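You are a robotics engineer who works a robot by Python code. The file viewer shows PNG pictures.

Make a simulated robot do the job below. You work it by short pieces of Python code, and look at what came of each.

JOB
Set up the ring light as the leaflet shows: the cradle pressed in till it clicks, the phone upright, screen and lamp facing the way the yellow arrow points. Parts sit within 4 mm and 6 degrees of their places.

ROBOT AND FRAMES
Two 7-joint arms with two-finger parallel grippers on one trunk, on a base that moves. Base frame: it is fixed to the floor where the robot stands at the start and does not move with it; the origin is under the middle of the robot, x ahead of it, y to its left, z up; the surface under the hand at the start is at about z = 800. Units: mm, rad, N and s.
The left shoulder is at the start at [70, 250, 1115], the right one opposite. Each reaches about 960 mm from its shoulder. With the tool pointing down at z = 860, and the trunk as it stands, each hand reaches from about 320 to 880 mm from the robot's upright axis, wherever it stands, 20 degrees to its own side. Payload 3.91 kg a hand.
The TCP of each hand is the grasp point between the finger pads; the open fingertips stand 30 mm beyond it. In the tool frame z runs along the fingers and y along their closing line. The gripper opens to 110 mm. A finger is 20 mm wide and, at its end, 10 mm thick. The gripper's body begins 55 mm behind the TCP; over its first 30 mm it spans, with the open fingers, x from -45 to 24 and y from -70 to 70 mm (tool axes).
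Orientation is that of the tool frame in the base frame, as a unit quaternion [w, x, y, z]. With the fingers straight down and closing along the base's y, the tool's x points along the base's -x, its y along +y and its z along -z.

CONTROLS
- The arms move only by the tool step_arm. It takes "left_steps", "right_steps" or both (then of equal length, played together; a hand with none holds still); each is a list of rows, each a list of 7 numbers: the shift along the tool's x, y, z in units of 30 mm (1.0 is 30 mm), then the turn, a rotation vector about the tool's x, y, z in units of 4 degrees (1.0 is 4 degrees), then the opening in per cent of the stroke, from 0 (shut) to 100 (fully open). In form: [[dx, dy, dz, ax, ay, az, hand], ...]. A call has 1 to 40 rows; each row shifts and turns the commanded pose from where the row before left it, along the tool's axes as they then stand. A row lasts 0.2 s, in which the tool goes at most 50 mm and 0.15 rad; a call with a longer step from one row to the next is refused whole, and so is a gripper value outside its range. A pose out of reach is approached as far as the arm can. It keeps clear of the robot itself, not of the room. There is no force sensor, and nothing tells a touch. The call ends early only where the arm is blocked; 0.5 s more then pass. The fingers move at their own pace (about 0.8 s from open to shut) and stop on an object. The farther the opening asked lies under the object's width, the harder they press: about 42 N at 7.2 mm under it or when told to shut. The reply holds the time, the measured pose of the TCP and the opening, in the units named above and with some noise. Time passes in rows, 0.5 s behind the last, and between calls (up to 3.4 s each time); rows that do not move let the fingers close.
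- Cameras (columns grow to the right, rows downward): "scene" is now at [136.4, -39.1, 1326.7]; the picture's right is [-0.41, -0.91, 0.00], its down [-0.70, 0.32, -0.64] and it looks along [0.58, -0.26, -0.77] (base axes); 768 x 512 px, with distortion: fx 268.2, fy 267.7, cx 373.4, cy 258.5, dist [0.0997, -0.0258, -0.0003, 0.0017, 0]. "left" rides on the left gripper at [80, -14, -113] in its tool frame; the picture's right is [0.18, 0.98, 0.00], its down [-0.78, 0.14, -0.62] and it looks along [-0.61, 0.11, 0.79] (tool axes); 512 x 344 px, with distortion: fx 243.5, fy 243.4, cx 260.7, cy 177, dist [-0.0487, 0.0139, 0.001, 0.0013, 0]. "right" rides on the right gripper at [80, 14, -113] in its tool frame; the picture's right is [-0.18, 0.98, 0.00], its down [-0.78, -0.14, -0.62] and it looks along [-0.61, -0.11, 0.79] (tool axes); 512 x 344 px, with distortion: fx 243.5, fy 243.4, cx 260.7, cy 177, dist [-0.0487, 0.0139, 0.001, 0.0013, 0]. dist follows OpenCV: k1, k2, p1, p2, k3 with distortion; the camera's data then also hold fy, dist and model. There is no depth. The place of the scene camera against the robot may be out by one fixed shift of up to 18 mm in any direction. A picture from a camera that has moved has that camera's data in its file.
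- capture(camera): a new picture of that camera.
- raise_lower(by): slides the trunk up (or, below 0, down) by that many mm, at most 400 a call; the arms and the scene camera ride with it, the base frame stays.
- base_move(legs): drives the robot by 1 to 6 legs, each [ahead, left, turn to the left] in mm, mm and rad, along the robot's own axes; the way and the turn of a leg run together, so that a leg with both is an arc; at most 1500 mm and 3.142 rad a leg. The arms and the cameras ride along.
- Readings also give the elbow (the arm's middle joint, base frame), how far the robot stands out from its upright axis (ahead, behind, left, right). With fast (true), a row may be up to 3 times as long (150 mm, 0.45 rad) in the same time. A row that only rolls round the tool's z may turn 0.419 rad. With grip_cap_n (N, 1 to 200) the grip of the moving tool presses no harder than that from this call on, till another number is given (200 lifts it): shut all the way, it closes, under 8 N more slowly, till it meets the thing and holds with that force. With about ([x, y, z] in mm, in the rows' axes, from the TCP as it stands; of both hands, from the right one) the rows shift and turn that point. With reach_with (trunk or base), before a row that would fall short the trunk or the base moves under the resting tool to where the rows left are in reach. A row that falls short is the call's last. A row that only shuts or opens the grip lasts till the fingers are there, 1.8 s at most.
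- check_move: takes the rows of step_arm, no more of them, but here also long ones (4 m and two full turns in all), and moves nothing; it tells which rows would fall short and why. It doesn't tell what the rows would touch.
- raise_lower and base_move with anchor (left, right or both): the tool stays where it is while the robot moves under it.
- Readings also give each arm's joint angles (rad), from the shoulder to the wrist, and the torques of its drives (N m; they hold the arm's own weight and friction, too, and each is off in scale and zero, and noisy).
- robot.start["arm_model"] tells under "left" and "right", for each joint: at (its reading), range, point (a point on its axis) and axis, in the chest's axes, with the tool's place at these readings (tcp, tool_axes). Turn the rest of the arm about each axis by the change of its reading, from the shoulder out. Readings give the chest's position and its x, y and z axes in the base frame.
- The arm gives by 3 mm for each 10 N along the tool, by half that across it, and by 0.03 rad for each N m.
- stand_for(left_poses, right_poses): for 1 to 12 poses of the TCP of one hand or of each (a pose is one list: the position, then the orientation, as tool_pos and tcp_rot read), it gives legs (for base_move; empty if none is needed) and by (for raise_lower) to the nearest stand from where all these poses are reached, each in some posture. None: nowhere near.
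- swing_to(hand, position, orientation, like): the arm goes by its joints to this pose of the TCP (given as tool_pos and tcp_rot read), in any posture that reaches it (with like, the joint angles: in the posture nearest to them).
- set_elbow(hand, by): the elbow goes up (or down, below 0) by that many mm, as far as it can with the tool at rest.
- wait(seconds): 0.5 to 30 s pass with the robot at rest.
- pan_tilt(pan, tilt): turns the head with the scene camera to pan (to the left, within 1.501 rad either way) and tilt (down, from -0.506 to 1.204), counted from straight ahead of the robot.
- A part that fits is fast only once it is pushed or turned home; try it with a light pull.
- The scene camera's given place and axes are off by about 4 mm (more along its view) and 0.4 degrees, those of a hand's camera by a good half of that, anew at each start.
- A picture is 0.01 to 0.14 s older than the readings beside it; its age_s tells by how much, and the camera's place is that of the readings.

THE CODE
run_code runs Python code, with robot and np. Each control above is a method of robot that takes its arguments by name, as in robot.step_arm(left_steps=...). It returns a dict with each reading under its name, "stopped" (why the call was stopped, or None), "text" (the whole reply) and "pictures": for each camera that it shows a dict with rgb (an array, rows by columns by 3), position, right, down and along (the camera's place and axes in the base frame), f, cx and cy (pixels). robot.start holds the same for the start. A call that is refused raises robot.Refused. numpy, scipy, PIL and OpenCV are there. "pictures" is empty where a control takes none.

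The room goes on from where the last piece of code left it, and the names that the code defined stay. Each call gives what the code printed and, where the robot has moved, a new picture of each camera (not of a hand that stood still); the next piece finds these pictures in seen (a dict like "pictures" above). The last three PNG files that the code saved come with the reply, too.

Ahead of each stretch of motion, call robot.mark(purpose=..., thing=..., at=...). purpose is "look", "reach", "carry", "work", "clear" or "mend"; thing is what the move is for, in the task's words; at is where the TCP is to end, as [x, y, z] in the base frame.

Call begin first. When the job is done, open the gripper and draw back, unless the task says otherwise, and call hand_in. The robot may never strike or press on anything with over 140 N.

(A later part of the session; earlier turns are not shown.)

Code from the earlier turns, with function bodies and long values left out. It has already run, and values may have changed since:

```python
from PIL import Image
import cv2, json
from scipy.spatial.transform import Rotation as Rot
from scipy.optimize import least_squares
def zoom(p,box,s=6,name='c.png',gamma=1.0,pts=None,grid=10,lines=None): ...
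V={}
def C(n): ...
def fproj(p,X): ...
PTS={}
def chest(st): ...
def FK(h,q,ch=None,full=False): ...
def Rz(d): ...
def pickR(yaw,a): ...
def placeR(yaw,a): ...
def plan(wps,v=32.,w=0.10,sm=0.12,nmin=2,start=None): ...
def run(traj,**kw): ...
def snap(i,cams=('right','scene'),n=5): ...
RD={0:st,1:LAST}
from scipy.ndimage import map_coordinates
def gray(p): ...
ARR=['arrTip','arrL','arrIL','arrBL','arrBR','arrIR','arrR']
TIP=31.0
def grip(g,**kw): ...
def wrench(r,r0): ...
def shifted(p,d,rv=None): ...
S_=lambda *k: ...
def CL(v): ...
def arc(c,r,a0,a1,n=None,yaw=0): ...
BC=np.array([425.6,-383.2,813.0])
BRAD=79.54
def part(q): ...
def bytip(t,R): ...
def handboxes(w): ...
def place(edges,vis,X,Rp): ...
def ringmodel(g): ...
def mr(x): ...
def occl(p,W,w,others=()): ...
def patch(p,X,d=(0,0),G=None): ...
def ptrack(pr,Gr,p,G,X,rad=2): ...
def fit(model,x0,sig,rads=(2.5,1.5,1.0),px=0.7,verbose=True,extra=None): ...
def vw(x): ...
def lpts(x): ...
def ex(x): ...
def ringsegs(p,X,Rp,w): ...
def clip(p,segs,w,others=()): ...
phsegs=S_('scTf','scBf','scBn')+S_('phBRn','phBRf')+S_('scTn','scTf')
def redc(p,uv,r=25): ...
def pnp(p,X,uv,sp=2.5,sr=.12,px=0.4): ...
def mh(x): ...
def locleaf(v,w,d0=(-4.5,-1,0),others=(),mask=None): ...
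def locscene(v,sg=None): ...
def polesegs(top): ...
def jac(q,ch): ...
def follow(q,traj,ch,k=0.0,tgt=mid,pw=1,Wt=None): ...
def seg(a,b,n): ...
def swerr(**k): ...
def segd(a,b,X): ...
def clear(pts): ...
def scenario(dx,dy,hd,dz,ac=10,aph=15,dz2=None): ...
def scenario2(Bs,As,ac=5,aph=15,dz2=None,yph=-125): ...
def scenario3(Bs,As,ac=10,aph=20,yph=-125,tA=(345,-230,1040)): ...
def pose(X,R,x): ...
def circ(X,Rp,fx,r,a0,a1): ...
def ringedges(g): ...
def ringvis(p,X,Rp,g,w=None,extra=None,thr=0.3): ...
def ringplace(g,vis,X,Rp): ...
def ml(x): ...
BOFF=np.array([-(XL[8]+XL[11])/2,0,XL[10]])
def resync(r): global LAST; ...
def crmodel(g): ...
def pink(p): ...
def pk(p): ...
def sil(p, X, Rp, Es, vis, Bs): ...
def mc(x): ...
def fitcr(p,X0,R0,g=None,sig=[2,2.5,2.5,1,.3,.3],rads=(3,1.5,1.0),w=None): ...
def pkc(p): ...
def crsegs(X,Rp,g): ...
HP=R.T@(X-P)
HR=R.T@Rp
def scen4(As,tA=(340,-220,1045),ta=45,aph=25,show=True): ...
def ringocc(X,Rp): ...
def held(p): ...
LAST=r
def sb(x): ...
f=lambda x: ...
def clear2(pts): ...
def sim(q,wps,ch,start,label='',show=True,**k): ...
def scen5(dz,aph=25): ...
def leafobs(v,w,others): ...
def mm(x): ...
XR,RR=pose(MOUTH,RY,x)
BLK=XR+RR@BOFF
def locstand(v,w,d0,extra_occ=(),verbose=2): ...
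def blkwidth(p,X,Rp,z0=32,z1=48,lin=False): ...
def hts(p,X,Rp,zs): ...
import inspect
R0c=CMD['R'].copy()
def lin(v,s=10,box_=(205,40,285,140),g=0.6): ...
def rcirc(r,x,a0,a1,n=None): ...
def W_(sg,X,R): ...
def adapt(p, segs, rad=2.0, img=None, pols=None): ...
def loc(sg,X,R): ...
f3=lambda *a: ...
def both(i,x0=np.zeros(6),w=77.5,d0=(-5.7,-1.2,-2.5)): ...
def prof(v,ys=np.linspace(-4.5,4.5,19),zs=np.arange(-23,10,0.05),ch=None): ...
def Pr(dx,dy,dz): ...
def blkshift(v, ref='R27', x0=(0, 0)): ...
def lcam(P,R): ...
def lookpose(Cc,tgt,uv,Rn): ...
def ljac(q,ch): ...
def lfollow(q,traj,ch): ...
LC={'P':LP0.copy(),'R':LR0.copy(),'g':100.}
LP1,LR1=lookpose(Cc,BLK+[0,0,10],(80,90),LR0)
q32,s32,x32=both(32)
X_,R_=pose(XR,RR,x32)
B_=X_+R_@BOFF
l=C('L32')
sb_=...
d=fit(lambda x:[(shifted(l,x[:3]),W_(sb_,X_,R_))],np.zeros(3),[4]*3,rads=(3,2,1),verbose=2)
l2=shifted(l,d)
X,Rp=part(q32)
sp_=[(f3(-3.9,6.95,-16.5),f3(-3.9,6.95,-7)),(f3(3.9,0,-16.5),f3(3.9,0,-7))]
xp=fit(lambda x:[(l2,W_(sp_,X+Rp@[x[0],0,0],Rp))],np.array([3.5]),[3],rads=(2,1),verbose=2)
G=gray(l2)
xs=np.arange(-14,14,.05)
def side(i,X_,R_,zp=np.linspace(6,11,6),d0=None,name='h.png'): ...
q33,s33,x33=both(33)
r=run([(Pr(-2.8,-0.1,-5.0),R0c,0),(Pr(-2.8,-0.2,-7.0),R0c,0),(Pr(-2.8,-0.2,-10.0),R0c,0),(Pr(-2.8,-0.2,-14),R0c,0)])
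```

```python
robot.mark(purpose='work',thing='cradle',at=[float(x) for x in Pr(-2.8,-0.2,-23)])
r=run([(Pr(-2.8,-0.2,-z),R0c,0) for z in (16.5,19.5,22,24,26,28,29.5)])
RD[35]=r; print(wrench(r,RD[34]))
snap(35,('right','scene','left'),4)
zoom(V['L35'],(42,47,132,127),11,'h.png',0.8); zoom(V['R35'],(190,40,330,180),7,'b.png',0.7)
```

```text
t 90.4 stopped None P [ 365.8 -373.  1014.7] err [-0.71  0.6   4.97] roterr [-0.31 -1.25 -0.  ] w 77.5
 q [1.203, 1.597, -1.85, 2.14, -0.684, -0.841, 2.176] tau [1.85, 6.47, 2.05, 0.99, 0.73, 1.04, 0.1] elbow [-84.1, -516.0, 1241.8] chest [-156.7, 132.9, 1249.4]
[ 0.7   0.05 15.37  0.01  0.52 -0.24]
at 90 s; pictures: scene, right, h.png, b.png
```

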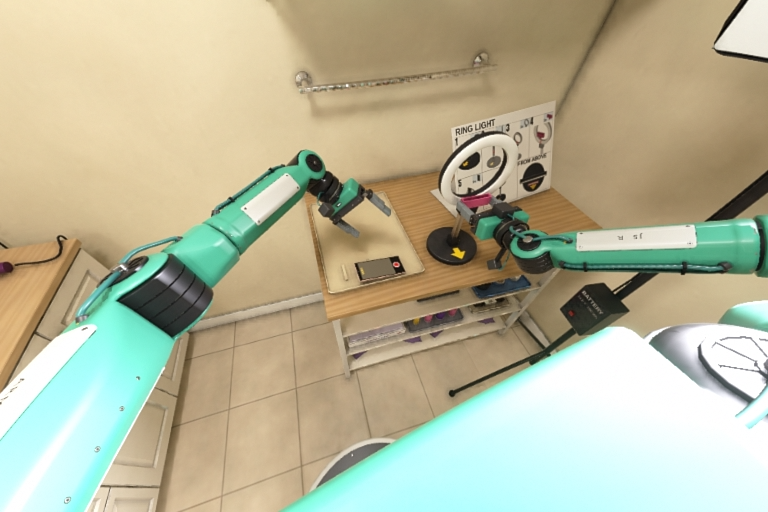

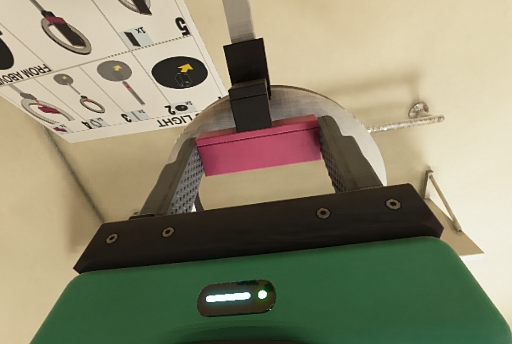

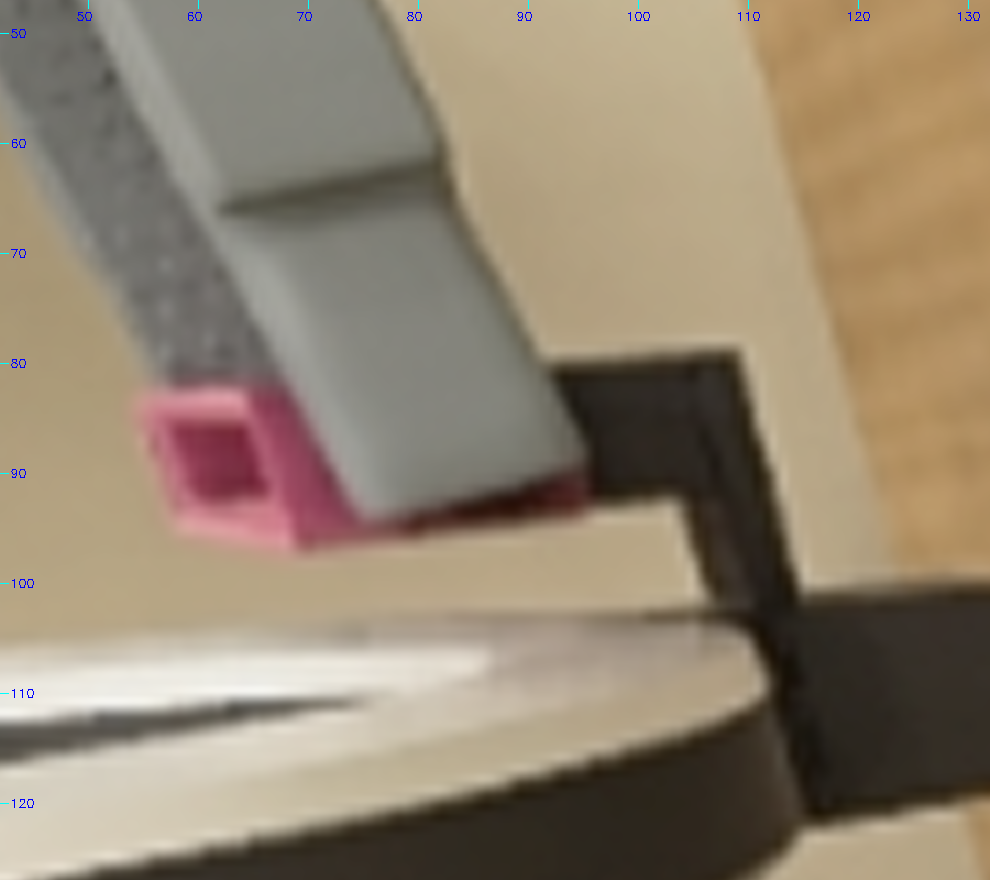

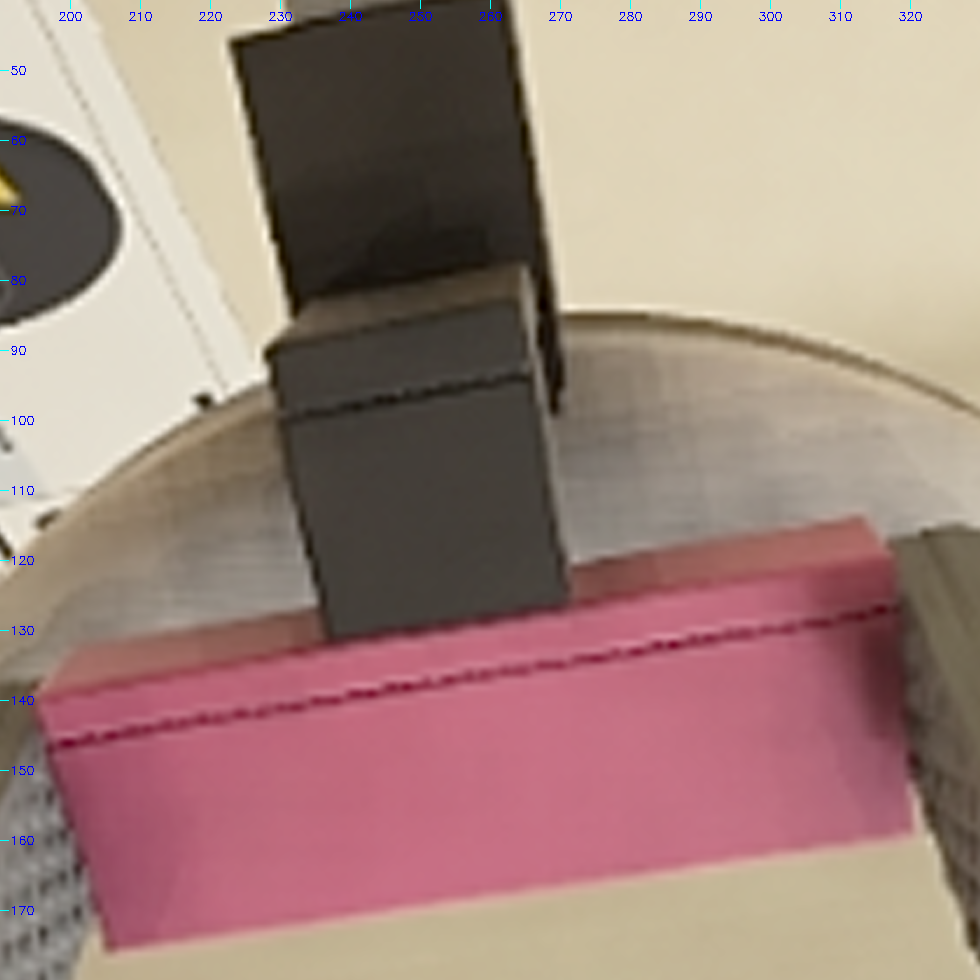

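```python
r=run([(Pr(-2.8,-0.2,-z),R0c,0) for z in (31.5,33.5,35.5)])
RD[36]=r; print(wrench(r,RD[34]))
snap(36,('right','left'),4)
zoom(V['L36'],(42,47,132,127),11,'h.png',0.8); zoom(V['R36'],(190,40,330,180),7,'b.png',0.7)
```

```text
t 91.3 stopped None P [ 365.4 -371.4 1013.2] err [-1.12  2.11  9.47] roterr [-0.62 -2.19  0.09] w 77.5
 q [1.194, 1.588, -1.854, 2.131, -0.712, -0.86, 2.196] tau [-3.69, 4.12, -3.74, -0.31, 2.16, 2.54, 0.18] elbow [-82.2, -516.3, 1240.9] chest [-160.3, 133.0, 1248.8]
[-1.99 -0.75 29.95 -0.03  0.98 -0.12]
at 91 s; pictures: scene, h.png, b.png
```

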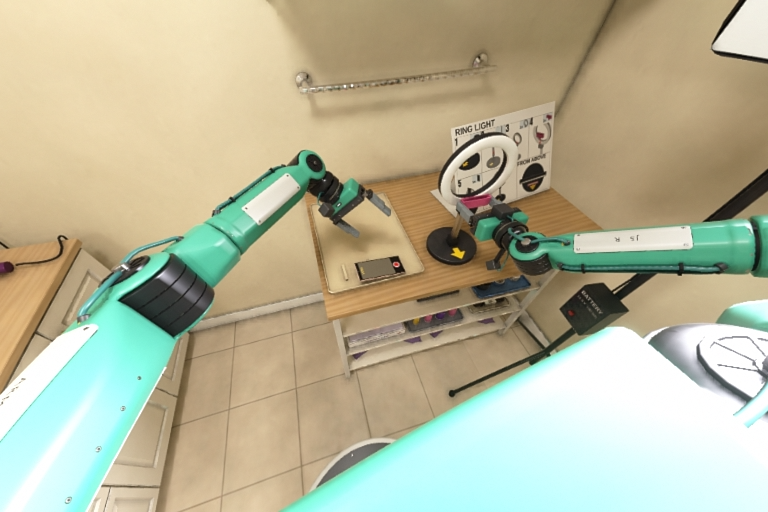

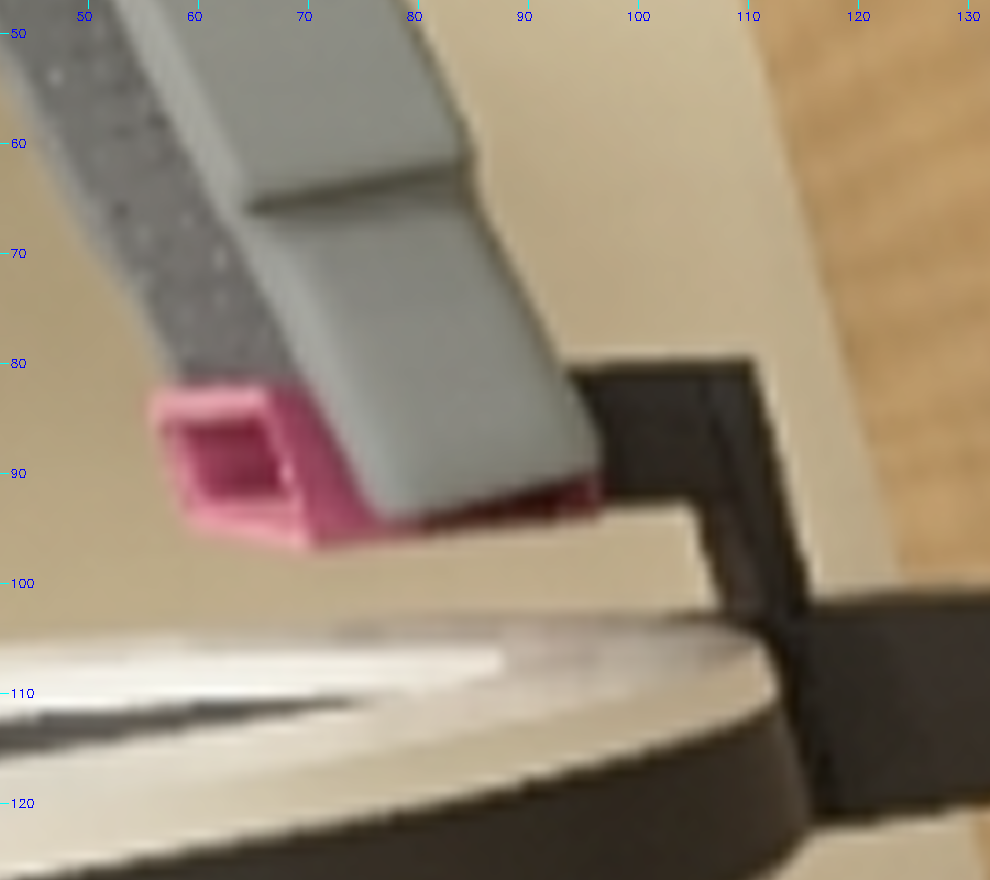

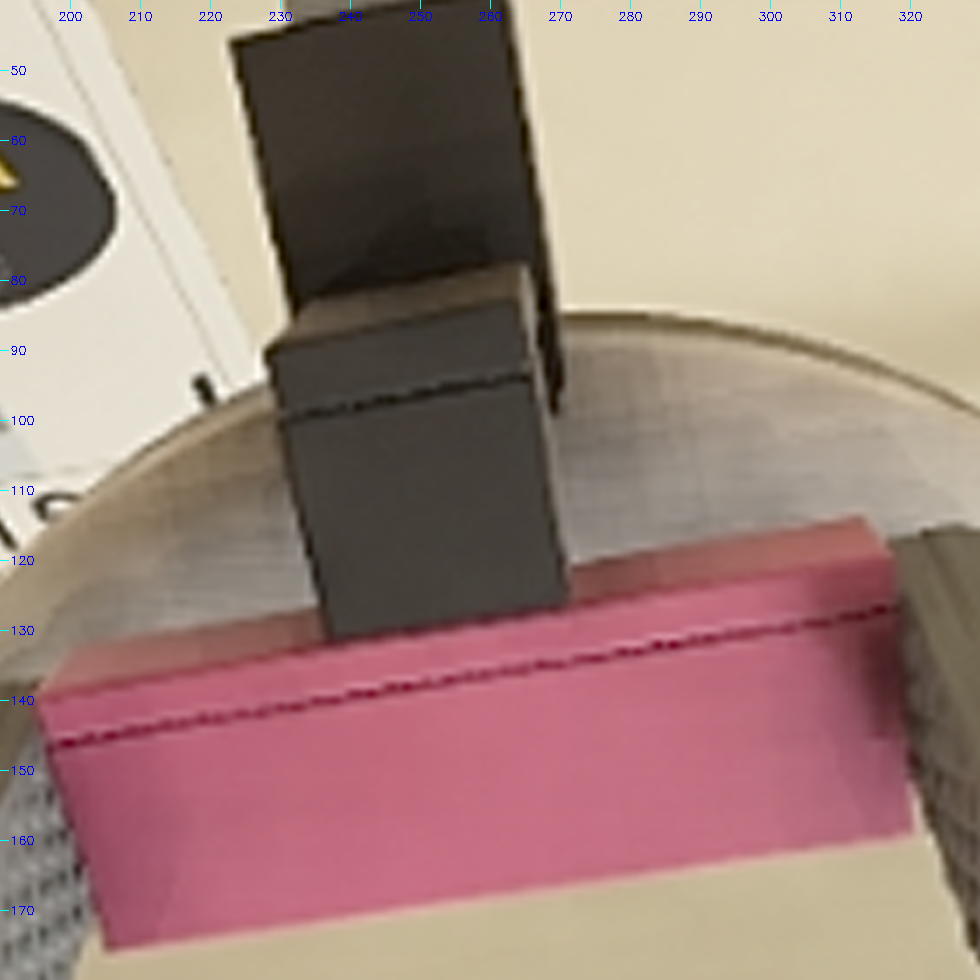

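```python
robot.mark(purpose='work',thing='cradle',at=[float(x) for x in Pr(-2.8,-0.2,-19.5)])
r=run([(Pr(-2.8,-0.2,-z),R0c,0) for z in (32,27,23,21,19.3)])
RD[37]=r; print(wrench(r,RD[34]),wrench(r,RD[33]))
snap(37,('right','left','scene'),4)
zoom(V['R37'],(190,40,330,180),7,'b.png',0.7)
ims=[]
for v in ('L33','L37'):
    p=V[v]; s=6;x0,y0,x1,y1=40,35,260,145
    M=np.array([[s,0,-x0*s],[0,s,-y0*s]],float)
    ims.append(cv2.warpAffine((255*(p['rgb']/255.)**.7).astype(np.uint8),M,((x1-x0)*s,(y1-y0)*s),flags=cv2.INTER_CUBIC))
Image.fromarray(np.vstack(ims)).save('f.png')
```

```text
t 92.7 stopped None P [ 365.5 -373.8 1019. ] err [-1.   -0.06 -0.93] roterr [0.06 0.11 0.23] w 77.5
 q [1.206, 1.614, -1.827, 2.155, -0.63, -0.812, 2.135] tau [8.83, 7.62, 9.15, 2.3, -1.17, -0.93, 0.03] elbow [-92.8, -515.1, 1241.9] chest [-155.2, 131.8, 1249.1]
[ 0.33 -1.09  1.17  0.19  0.95  0.23] [-0.57 -0.38 -1.51  0.04  0.21  0.14]
at 93 s; pictures: scene, right, b.png, f.png
```

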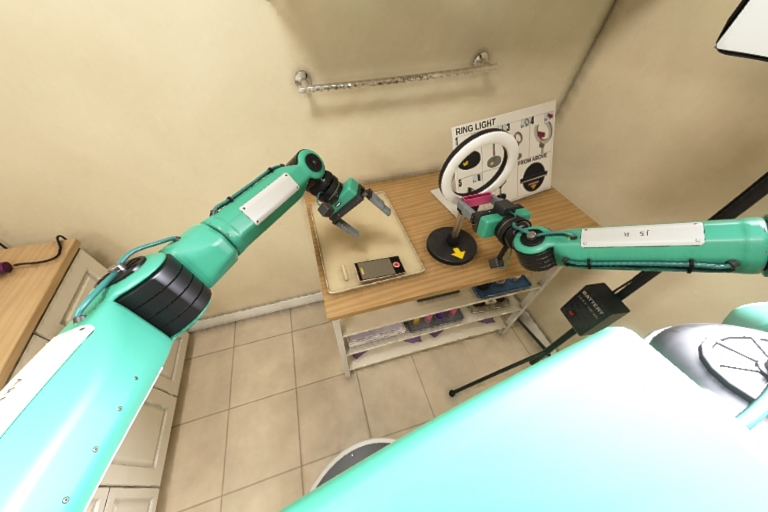

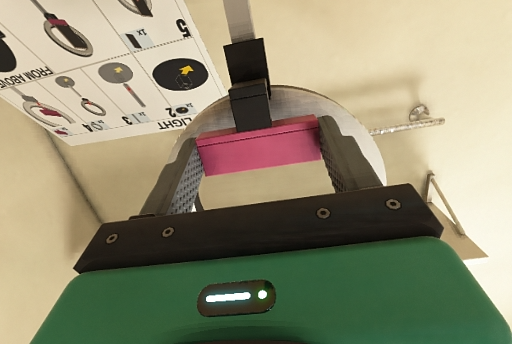

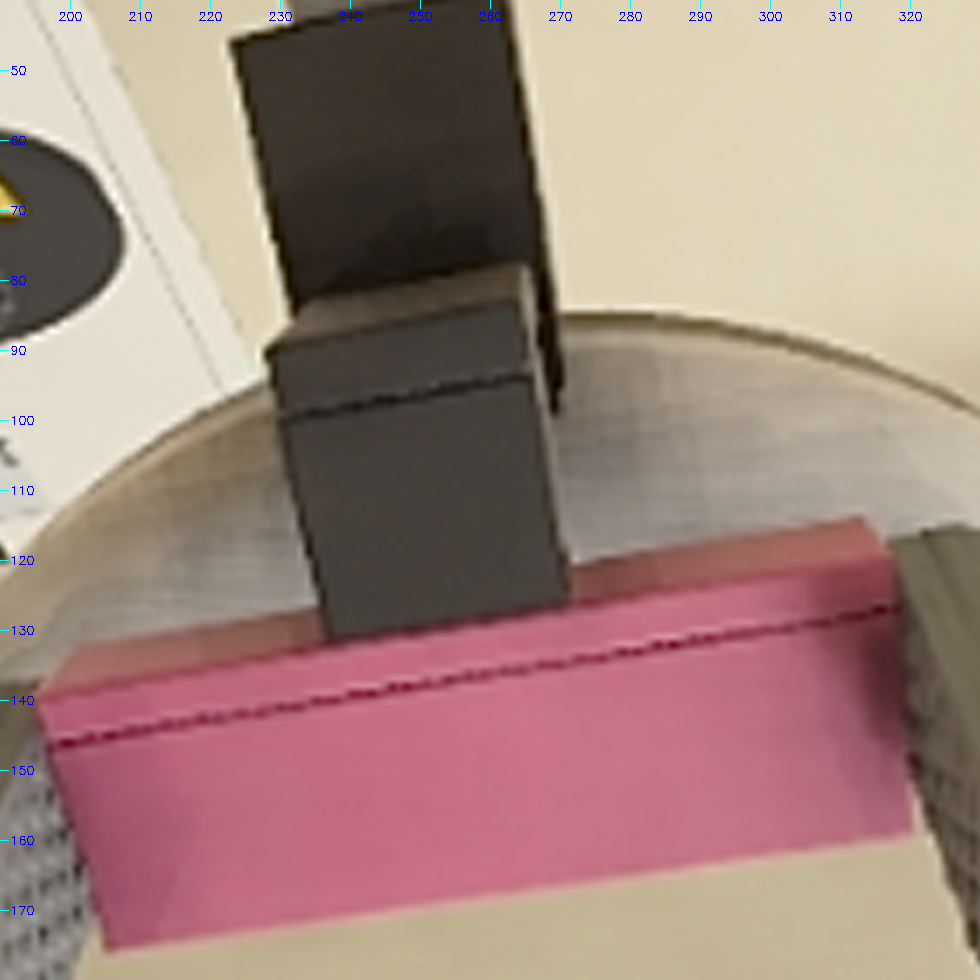

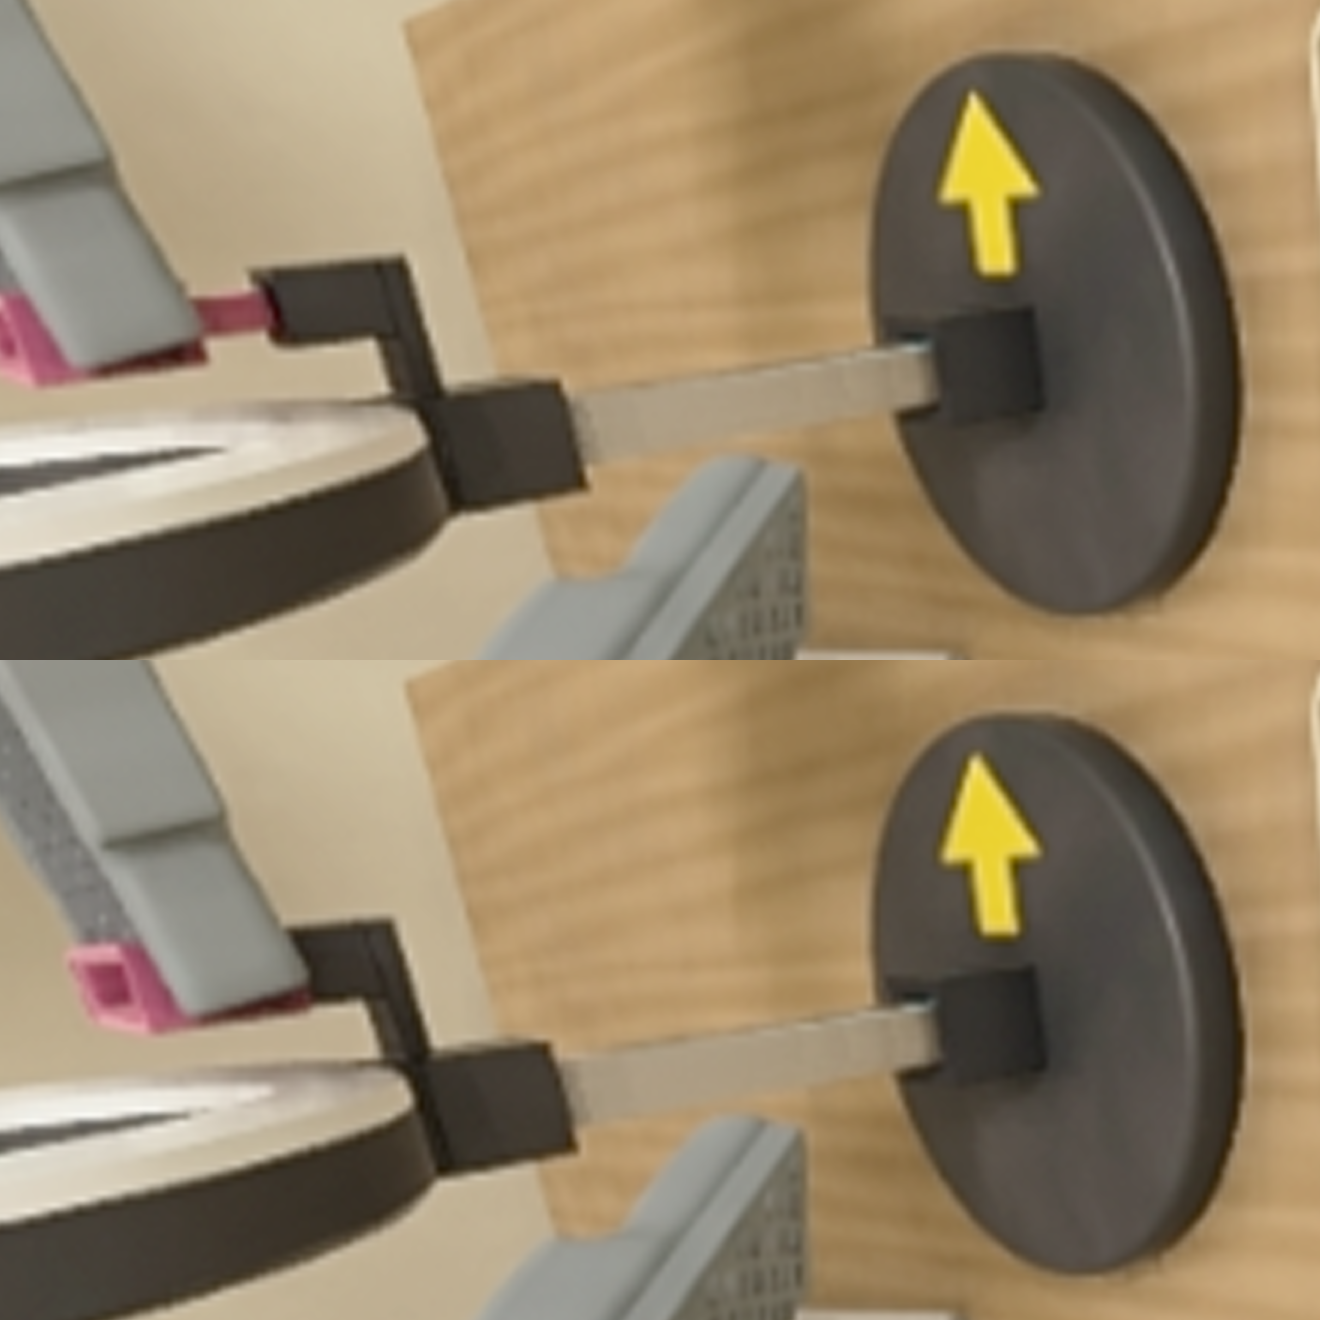

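```python
def tm(v,ref,box_,cap=None):
    G0=gray(V[ref]); G=gray(V[v]); x0,y0,x1,y1=box_
    yy,xx=np.mgrid[y0:y1,x0:x1]; t=G0[y0:y1,x0:x1].ravel()
    def res(z): return map_coordinates(G,[yy.ravel()+z[1],xx.ravel()+z[0]],order=3)*z[2]+z[3]-t
    return least_squares(res,[0.05,0.05,1,0],loss='soft_l1',f_scale=3).x[:2]
for v in ('R35','R37'):
    print(v,'hub corner',tm(v,'R36',(218,38,230,54)),'seam',tm(v,'R36',(226,84,268,104)),'cradle',tm(v,'R36',(280,110,320,135)),'ring',tm(v,'R36',(275,80,320,95)))
print(PTS.keys())
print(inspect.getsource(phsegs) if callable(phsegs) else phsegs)
Image.fromarray(V['L37']['rgb']).resize((1536,1032),Image.BICUBIC).save('g.png')
```

```text
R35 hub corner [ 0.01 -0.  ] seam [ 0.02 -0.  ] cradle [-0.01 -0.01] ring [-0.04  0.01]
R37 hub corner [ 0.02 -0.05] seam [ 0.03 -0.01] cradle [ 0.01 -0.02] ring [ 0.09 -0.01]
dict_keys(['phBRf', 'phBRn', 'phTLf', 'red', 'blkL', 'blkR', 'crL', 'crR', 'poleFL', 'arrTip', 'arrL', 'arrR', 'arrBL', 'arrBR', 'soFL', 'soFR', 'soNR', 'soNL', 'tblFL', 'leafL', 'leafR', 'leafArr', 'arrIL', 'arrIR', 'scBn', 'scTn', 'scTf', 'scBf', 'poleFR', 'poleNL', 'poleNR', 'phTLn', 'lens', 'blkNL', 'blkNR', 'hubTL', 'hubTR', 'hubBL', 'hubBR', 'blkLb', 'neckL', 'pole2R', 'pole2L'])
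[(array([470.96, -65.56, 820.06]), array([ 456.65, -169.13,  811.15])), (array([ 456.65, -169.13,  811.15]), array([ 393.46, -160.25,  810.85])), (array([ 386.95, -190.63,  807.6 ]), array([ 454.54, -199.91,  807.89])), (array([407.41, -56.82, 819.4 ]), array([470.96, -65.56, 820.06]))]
at 93 s; pictures: g.png
```

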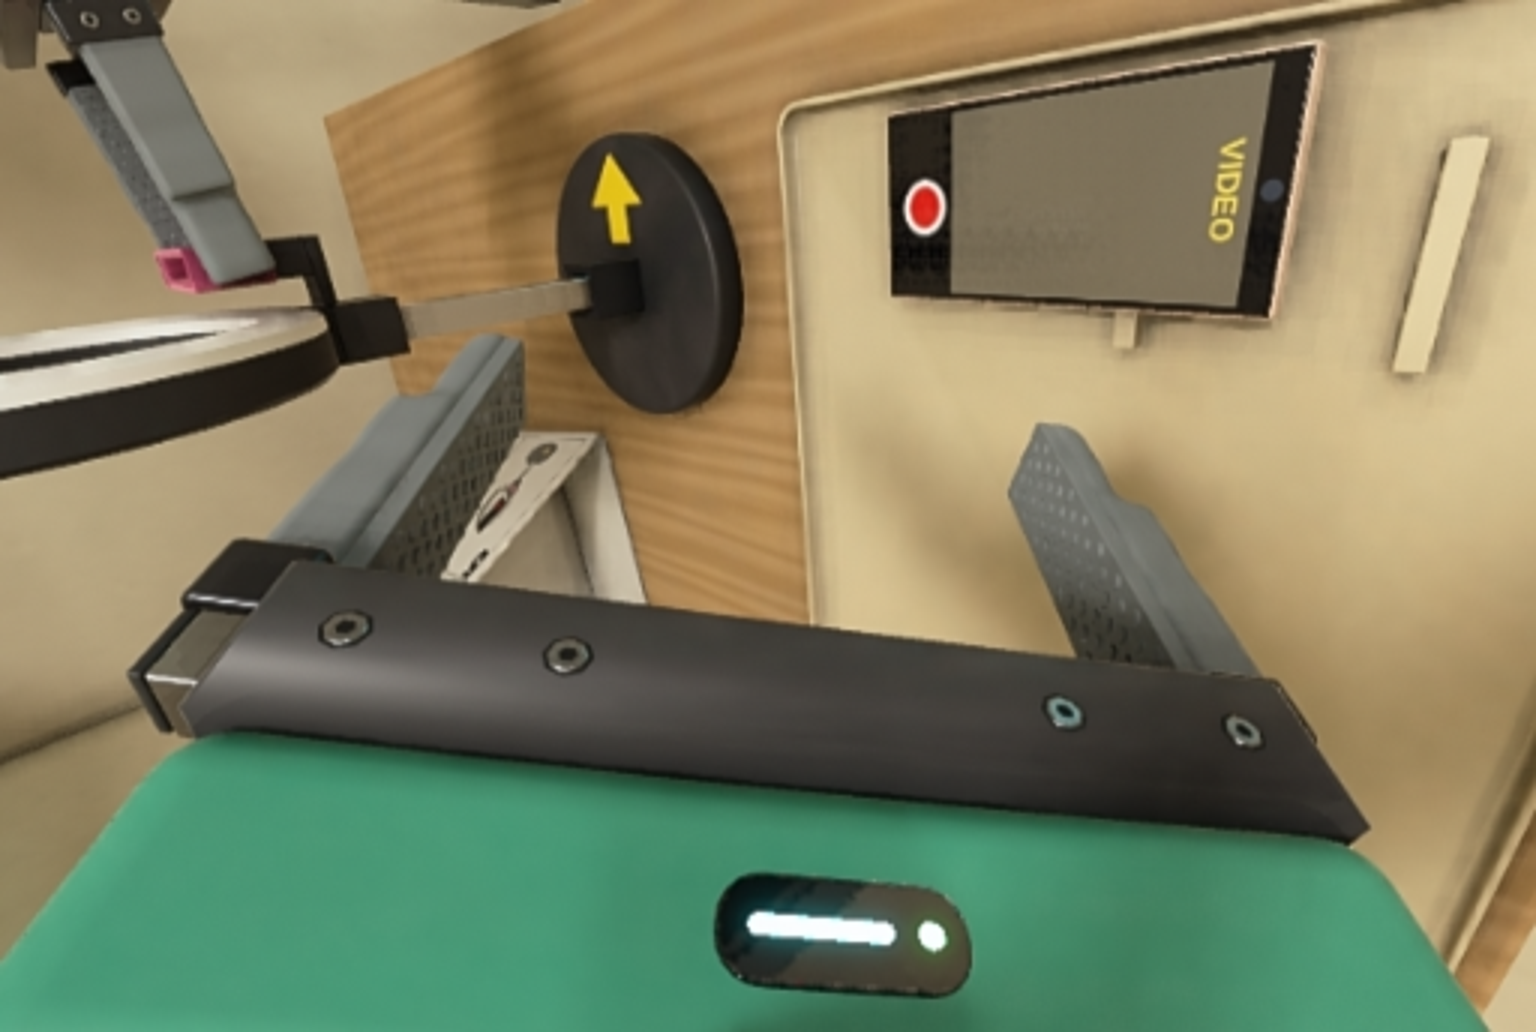

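```python
l=C('L37')
sgl=arc(BC,BRAD,-150,-10)+S_(*ARR,ARR[0])+S_('phBRn','phBRf')+S_('scBn','scBf')+S_('scTn','scTf')
zoom(l,(170,0,512,170),4,'g.png',0.8,lines=[fproj(l,list(s_)) for s_ in sgl+S_('phBRn','phTLn','phTLf','phBRf')])
print(BC,BRAD)
for k in ['phBRn','phBRf','phTLf','phTLn','scBn','scBf','scTn','scTf','red','lens']: print(k,PTS[k])
```

```text
[ 425.6 -383.2  813. ] 79.54
phBRn [ 386.95 -190.63  807.6 ]
phBRf [ 454.54 -199.91  807.89]
phTLf [474.66 -57.09 820.96]
phTLn [407.13 -47.82 820.51]
scBn [ 393.46 -160.25  810.85]
scBf [ 456.65 -169.13  811.15]
scTn [407.41 -56.82 819.4 ]
scTf [470.96 -65.56 820.06]
red [ 423.21 -177.26  809.76]
lens [440.17 -56.8  820.71]
at 93 s; pictures: g.png
```

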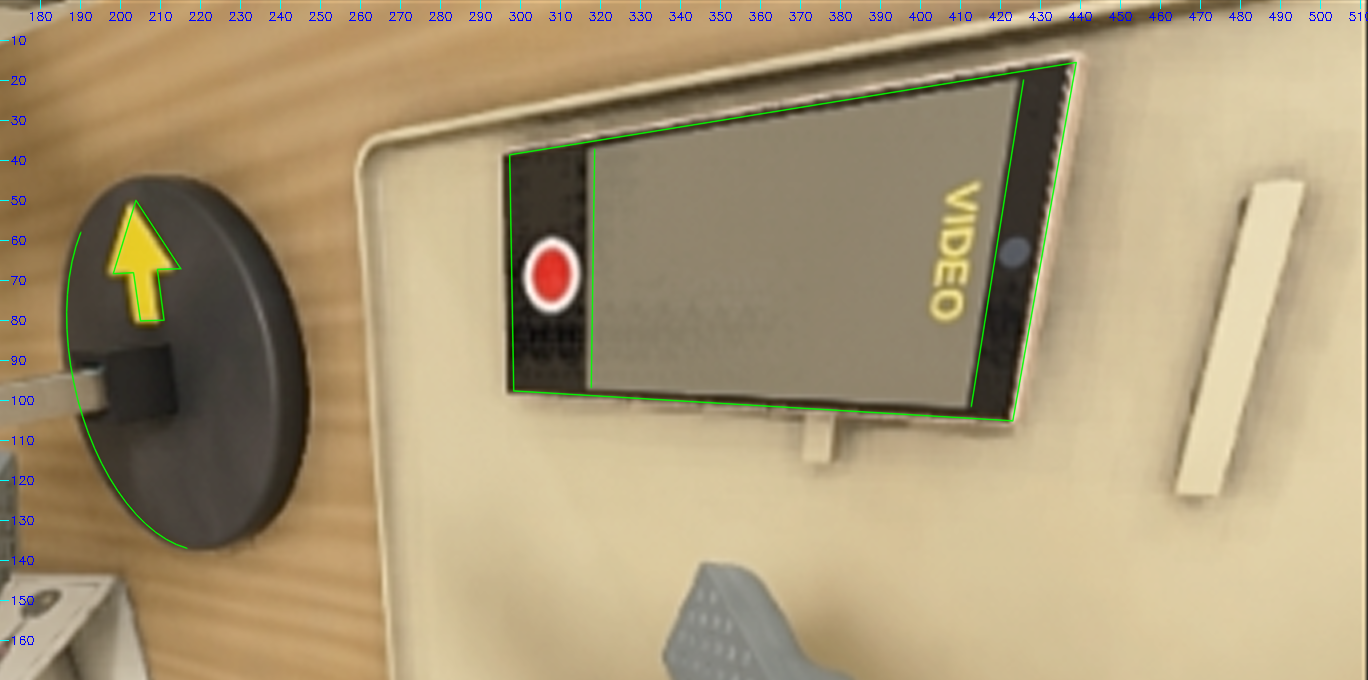

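```python
sgl=arc(BC,BRAD,-150,-60)+S_(*ARR,ARR[0])+S_('phBRn','phBRf')+S_('scBn','scBf')+S_('scTn','scTf')+S_('phBRn','phTLn')+S_('phBRf','phTLf')
dl=fit(lambda x:[(shifted(l,x[:3],x[3:]),sgl)],np.zeros(6),[3]*3+[.2]*3,rads=(2,1.2,1),verbose=2); l37=shifted(l,dl[:3],dl[3:])
cP=np.mean([PTS[k] for k in ['phBRn','phBRf','phTLf','phTLn']],0)
uP=(PTS['phTLn']+PTS['phTLf']-PTS['phBRn']-PTS['phBRf']); Lp=np.linalg.norm(uP)/2; uP/=np.linalg.norm(uP)
wP=(PTS['phBRn']+PTS['phTLn']-PTS['phBRf']-PTS['phTLf']); Wp=np.linalg.norm(wP)/2; wP-=uP*(uP@wP); wP/=np.linalg.norm(wP)
RPh=np.c_[np.cross(wP,uP),wP,uP]   # columns: back, left, up  (as standing)
print(cP,Lp,Wp,'\n',RPh)
def orth(p,z,name=None,s=6,xr=(-70,70),yr=(-95,125),g=.8):
    h=RPh[:,2].copy(); h[2]=0; h/=np.linalg.norm(h); w=np.cross([0,0,1],h)
    aa,bb=np.meshgrid(np.arange(yr[0],yr[1],1/s),np.arange(xr[1],xr[0],-1/s))
    Q=np.array([cP[0],cP[1],z])+aa[...,None]*h+bb[...,None]*w; u=fproj(p,Q.reshape(-1,3)).reshape(aa.shape+(2,)).astype(np.float32)
    im=cv2.remap((255*(p['rgb']/255.)**g).astype(np.uint8),u[...,0],u[...,1],cv2.INTER_CUBIC)
    for b in range(xr[0]+10,xr[1],10): cv2.line(im,(0,int((xr[1]-b)*s)),(12,int((xr[1]-b)*s)),(255,0,0),1); cv2.putText(im,str(b),(14,int((xr[1]-b)*s)+4),0,.4,(255,0,0))
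    for a in range(yr[0]+5,yr[1],10): cv2.line(im,(int((a-yr[0])*s),0),(int((a-yr[0])*s),12),(255,0,0),1); cv2.putText(im,str(a),(int((a-yr[0])*s)-8,24),0,.4,(255,0,0))
    return im
Image.fromarray(np.vstack([orth(l37,811,s=5),orth(locscene('S37'),811,s=5)])).save('g.png')
Image.fromarray(np.vstack([orth(CL('R14'),811,s=5),orth(CL('R13'),811,s=5)])).save('h.png')
```

```text
x [ 0.9   0.18 -3.48 -0.03  0.07 -0.16] 
sd [0.73 0.23 0.36 0.06 0.16 0.04]
  res [0.04, -0.11, -0.06, -0.06, -0.06, -0.16, -0.16, -0.31, -0.41, -0.91, -0.02, -0.16, -0.12, 0.03, -0.02, 0.17, -0.04, 0.17, 0.0, -0.13, -0.15, 0.04, -0.08, 0.13, -0.03, 0.03, -0.06]
[ 430.82 -123.86  814.24] 144.80929749728062 68.19981625046461 
 [[ 0.02 -0.99  0.14]
 [ 0.09  0.14  0.99]
 [-1.   -0.01  0.09]]
x [-1.27 -0.95  1.11] 
sd [1.05 0.71 1.43]
at 93 s; pictures: g.png, h.png
```

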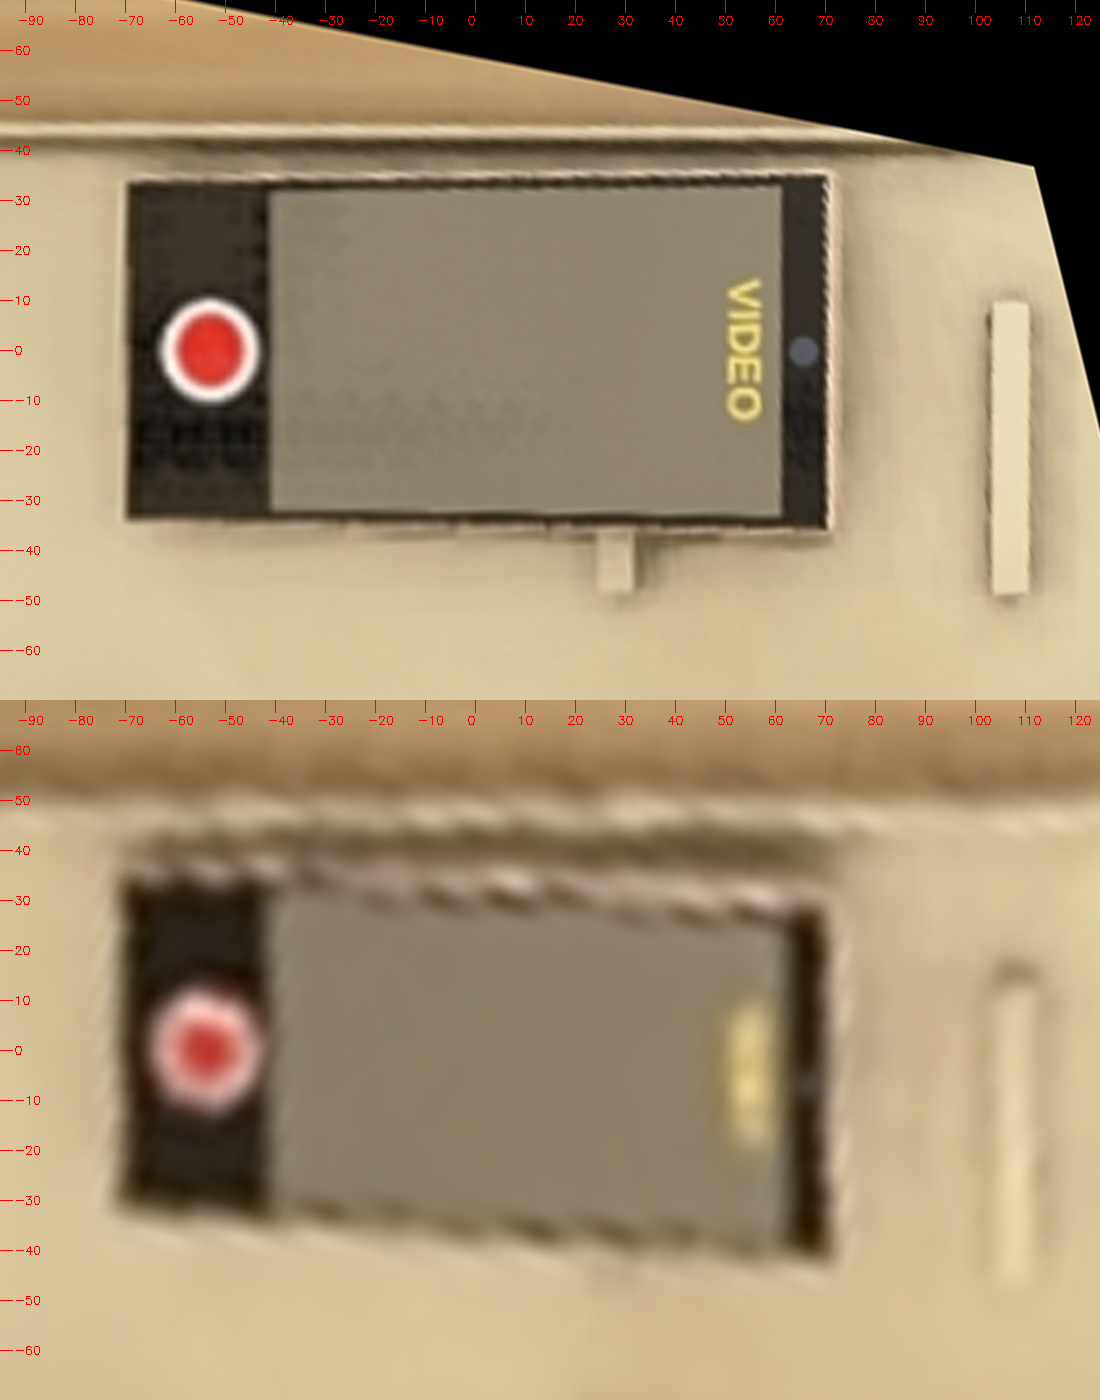

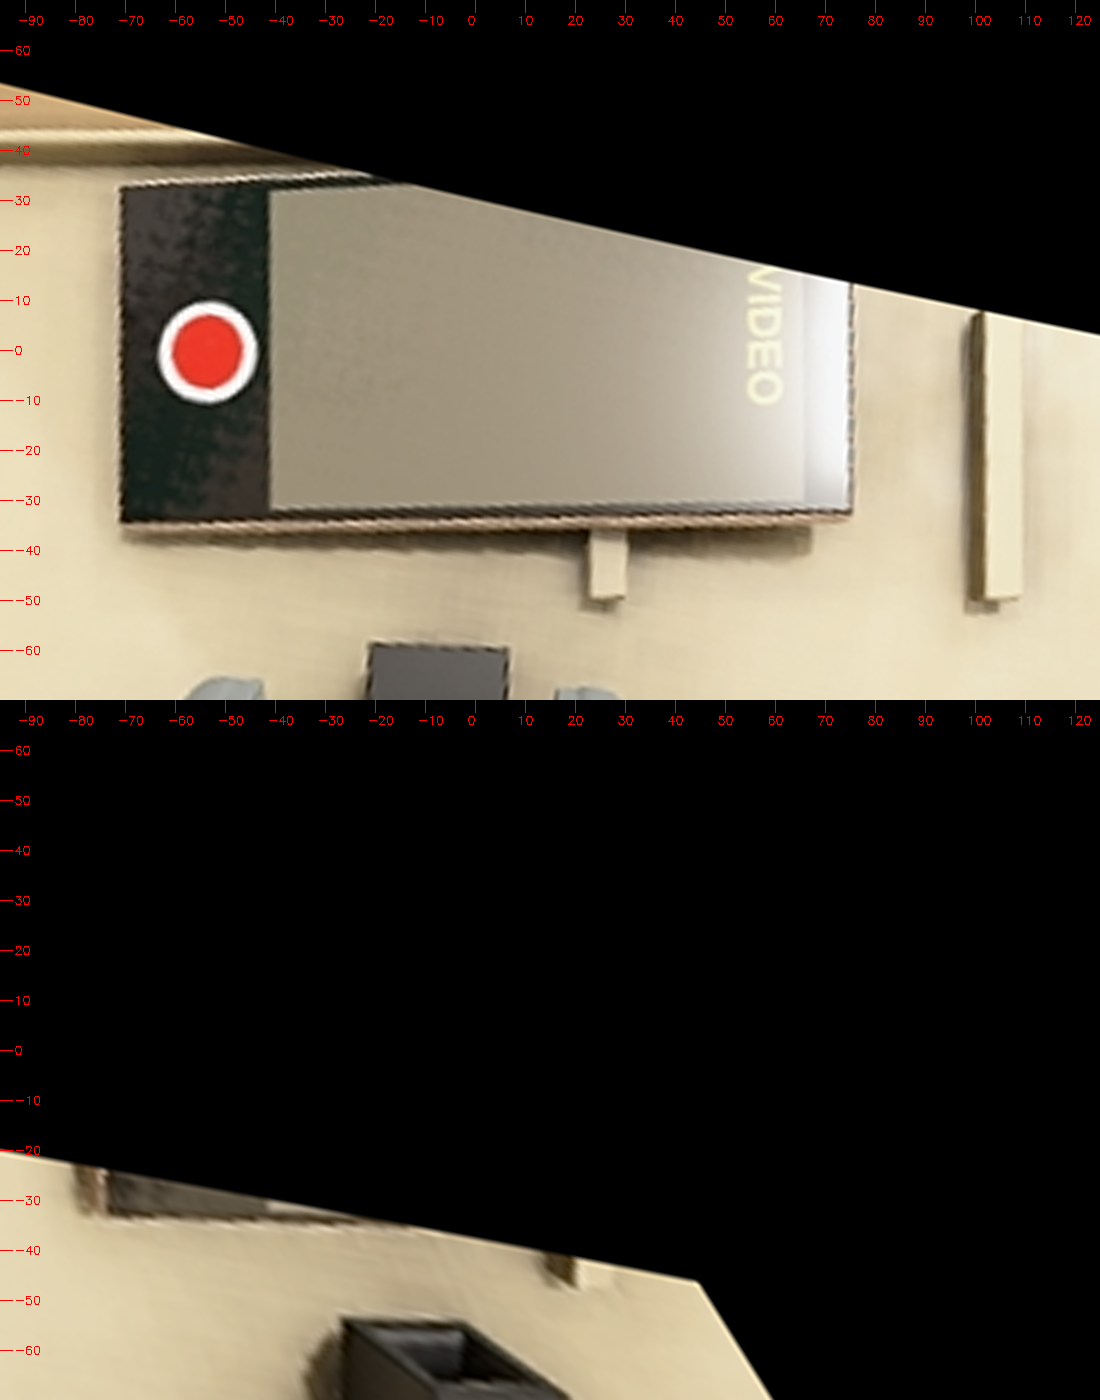

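```python
Pseat=Pr(-2.8,-0.2,-23); BLKc=Pseat+R0c@HP; RCc=R0c@HR; print(BLKc,np.degrees(Rot.from_matrix(RCc).as_rotvec()))
TH=7.6
def phgrasp(aph,s,deep,side=0.):
    # tool pose for a grip s mm from the phone's bottom; tip centre 'deep' mm under the screen
    R=RPh@placeR(0,aph); t=cP+RPh@[deep,-side,s-Lp/2]; return bytip(t,R),R
def caps(h,q,ch,w=110):
    P,R,pts,ax=FK(h,q,ch,True); sy=14 if h=='right' else -14
    f=lambda *a:P+R@np.array(a,float)
    return [(pts[1],pts[3],65),(pts[3],pts[5],52),(pts[5],f(0,0,-110),50),(f(-10,-65,-90),f(-10,65,-90),42),(f(0,w/2+7,-55),f(0,w/2+5,22),13),(f(0,-w/2-7,-55),f(0,-w/2-5,22),13),(f(20,sy,-140),f(85,sy,-120),28)]
def capd(A,B):
    best=1e9
    for a,b,ra in A:
        Q=a+(b-a)*np.linspace(0,1,12)[:,None]
        for c,d_,rb in B:
            t=np.clip((Q-c)@(d_-c)/((d_-c)@(d_-c)),0,1); best=min(best,np.linalg.norm(Q-(c+t[:,None]*(d_-c)),axis=1).min()-ra-rb)
    return best
ch=chest(LAST)
def rightway(aph,s=56,show=True):
    q=np.array(LAST['right_joint angles']); st_={'P':Pseat,'R':R0c,'g':100}; Rm=Rz(15)@pickR(0,-50); Qs=[]
    Pg,Rg=phgrasp(aph,s,8,5)
    tp=Pseat+TIP*R0c[:,2]
    Rp=RCc@placeR(0,aph); tq=BLKc+RCc@[4,0,4.5+s]
    legs=[('to phone',[(bytip(tp+RCc@[-45,0,5],R0c),R0c),(bytip((350,-230,980),Rm),Rm),(Pg+[0,0,55],Rg),(Pg,Rg)]),
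          ('place',[(Pg+[0,0,50],Rg),(bytip((345,-230,1060),Rm),Rm),(bytip(tq+RCc@[-8,0,35],Rp),Rp),(bytip(tq,Rp),Rp)]),('leave',[(bytip(tq+RCc@[-70,0,0],Rp),Rp)])]
    for nm,w in legs:
        o=follow(q,plan(w,start=st_,sm=.25),ch); Qs+=[a for a,b,c in o]
        q,st_=sim(q,w,ch,st_,nm,show=show,sm=.25)
    return Qs
for aph in (12,18,25):
    print('aph',aph); Qs=rightway(aph)
    for d_,h in [(480,170),(540,190),(600,210)]:
        P,R=lookpose(BLK+RR@[-15,d_,0]+[0,0,h],BLK+[0,0,30],(80,90),LR1)
        o=lfollow(LAST['left_joint angles'],plan([(P,R)],start=LC),ch); A=caps('left',o[-1][0],ch)
        print('   left',d_,h,P.round(),'clear',round(min(capd(caps('right',q,ch,85),A) for q in Qs)))
```

```text
[ 393.49 -378.13 1000.66] [ 0.83  0.   -9.69]
aph 12
  to phone  n 27 clear   56 lamp   73 margin 0.18 (j4) err 0 [ 1.31  0.74 -1.78  1.58  1.29 -1.29 -0.51] [ 209. -370. 1165.]
  place     n 27 clear   56 lamp   66 margin 0.12 (j4) err 0 [ 1.43  1.68 -1.89  2.21 -0.37 -0.73  1.91] [-113. -516. 1246.]
  leave     n 4 clear  176 lamp   87 margin 0.15 (j4) err 0 [ 1.4   1.84 -1.94  2.37 -0.48 -0.75  1.94] [-175. -507. 1256.]
   left 480 170 [ 497.   10. 1075.] clear 21
   left 540 190 [ 507.   69. 1095.] clear 83
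   left 600 210 [ 517.  129. 1116.] clear 146
aph 18
  to phone  n 28 clear   63 lamp   73 margin 0.18 (j4) err 0 [ 1.32  0.69 -1.8   1.56  1.25 -1.38 -0.46] [ 222. -354. 1164.]
  place     n 27 clear   63 lamp   65 margin 0.12 (j4) err 0 [ 1.4   1.69 -1.79  2.22 -0.11 -0.69  1.71] [-116. -516. 1249.]
  leave     n 4 clear  181 lamp   86 margin 0.13 (j4) err 0 [ 1.38  1.85 -1.84  2.38 -0.22 -0.7   1.75] [-179. -506. 1261.]
   left 480 170 [ 497.   10. 1075.] clear 3
   left 540 190 [ 507.   69. 1095.] clear 64
   left 600 210 [ 517.  129. 1116.] clear 127
aph 25
  to phone  n 29 clear   71 lamp   73 margin 0.18 (j4) err 0 [ 1.32  0.62 -1.83  1.53  1.22 -1.48 -0.42] [ 236. -334. 1162.]
  place     n 27 clear   71 lamp   65 margin 0.12 (j4) err 0 [ 1.37  1.69 -1.68  2.21  0.21 -0.69  1.46] [-115. -516. 1252.]
  leave     n 4 clear  172 lamp   84 margin 0.13 (j4) err 0 [ 1.36  1.85 -1.73  2.38  0.11 -0.69  1.52] [-179. -506. 1265.]
   left 480 170 [ 497.   10. 1075.] clear -15
   left 540 190 [ 507.   69. 1095.] clear 43
   left 600 210 [ 517.  129. 1116.] clear 105
at 93 s; pictures: none, as the robot has not moved
```

```python
robot.mark(purpose='work',thing='cradle',at=[float(x) for x in Pseat])
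r=run([(Pr(-2.8,-0.2,-z),R0c,0) for z in (21.5,24,26.5,25,23)])
print(wrench(r,RD[33]))
robot.mark(purpose='clear',thing='cradle',at=[float(x) for x in Pseat])
r=grip(88); RD[38]=r
snap(38,('right','left','scene'),4)
ims=[]
for v in ('L33','L38'):
    p=V[v]; s=6;x0,y0,x1,y1=10,35,260,145
    M=np.array([[s,0,-x0*s],[0,s,-y0*s]],float)
    ims.append(cv2.warpAffine((255*(p['rgb']/255.)**.7).astype(np.uint8),M,((x1-x0)*s,(y1-y0)*s),flags=cv2.INTER_CUBIC))
Image.fromarray(np.vstack(ims)).save('f.png')
print('hub',tm('L38','L33',(128,94,142,122)),'base',tm('L38','L33',(195,45,218,82)),'ring',tm('L38','L33',(5,100,100,135)))
```

```text
t 94.0 stopped None P [ 364.9 -373.4 1015.5] err [-1.61  0.29 -0.73] roterr [-0.06 -0.28  0.15] w 77.5
 q [1.197, 1.607, -1.831, 2.15, -0.653, -0.827, 2.152] tau [7.91, 8.08, 7.44, 2.42, -0.54, -0.26, 0.0] elbow [-86.1, -515.9, 1244.4] chest [-155.5, 132.1, 1249.2]
[ 0.92  0.48 -1.72 -0.16 -0.85 -0.16]
t 94.5 stopped None P [ 365.6 -374.4 1014. ] err [-0.91 -0.71 -2.23] roterr [ 0.02 -0.29  0.06] w 96.5
 q [1.197, 1.607, -1.831, 2.149, -0.653, -0.824, 2.154] tau [8.62, 8.5, 8.34, 2.7, -0.72, -0.49, -0.04] elbow [-86.1, -515.9, 1244.4] chest [-155.3, 131.9, 1249.2]
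hub [ 0.27 -0.01] base [0.3  0.19] ring [-2.22  0.12]
at 95 s; pictures: scene, right, f.png
```

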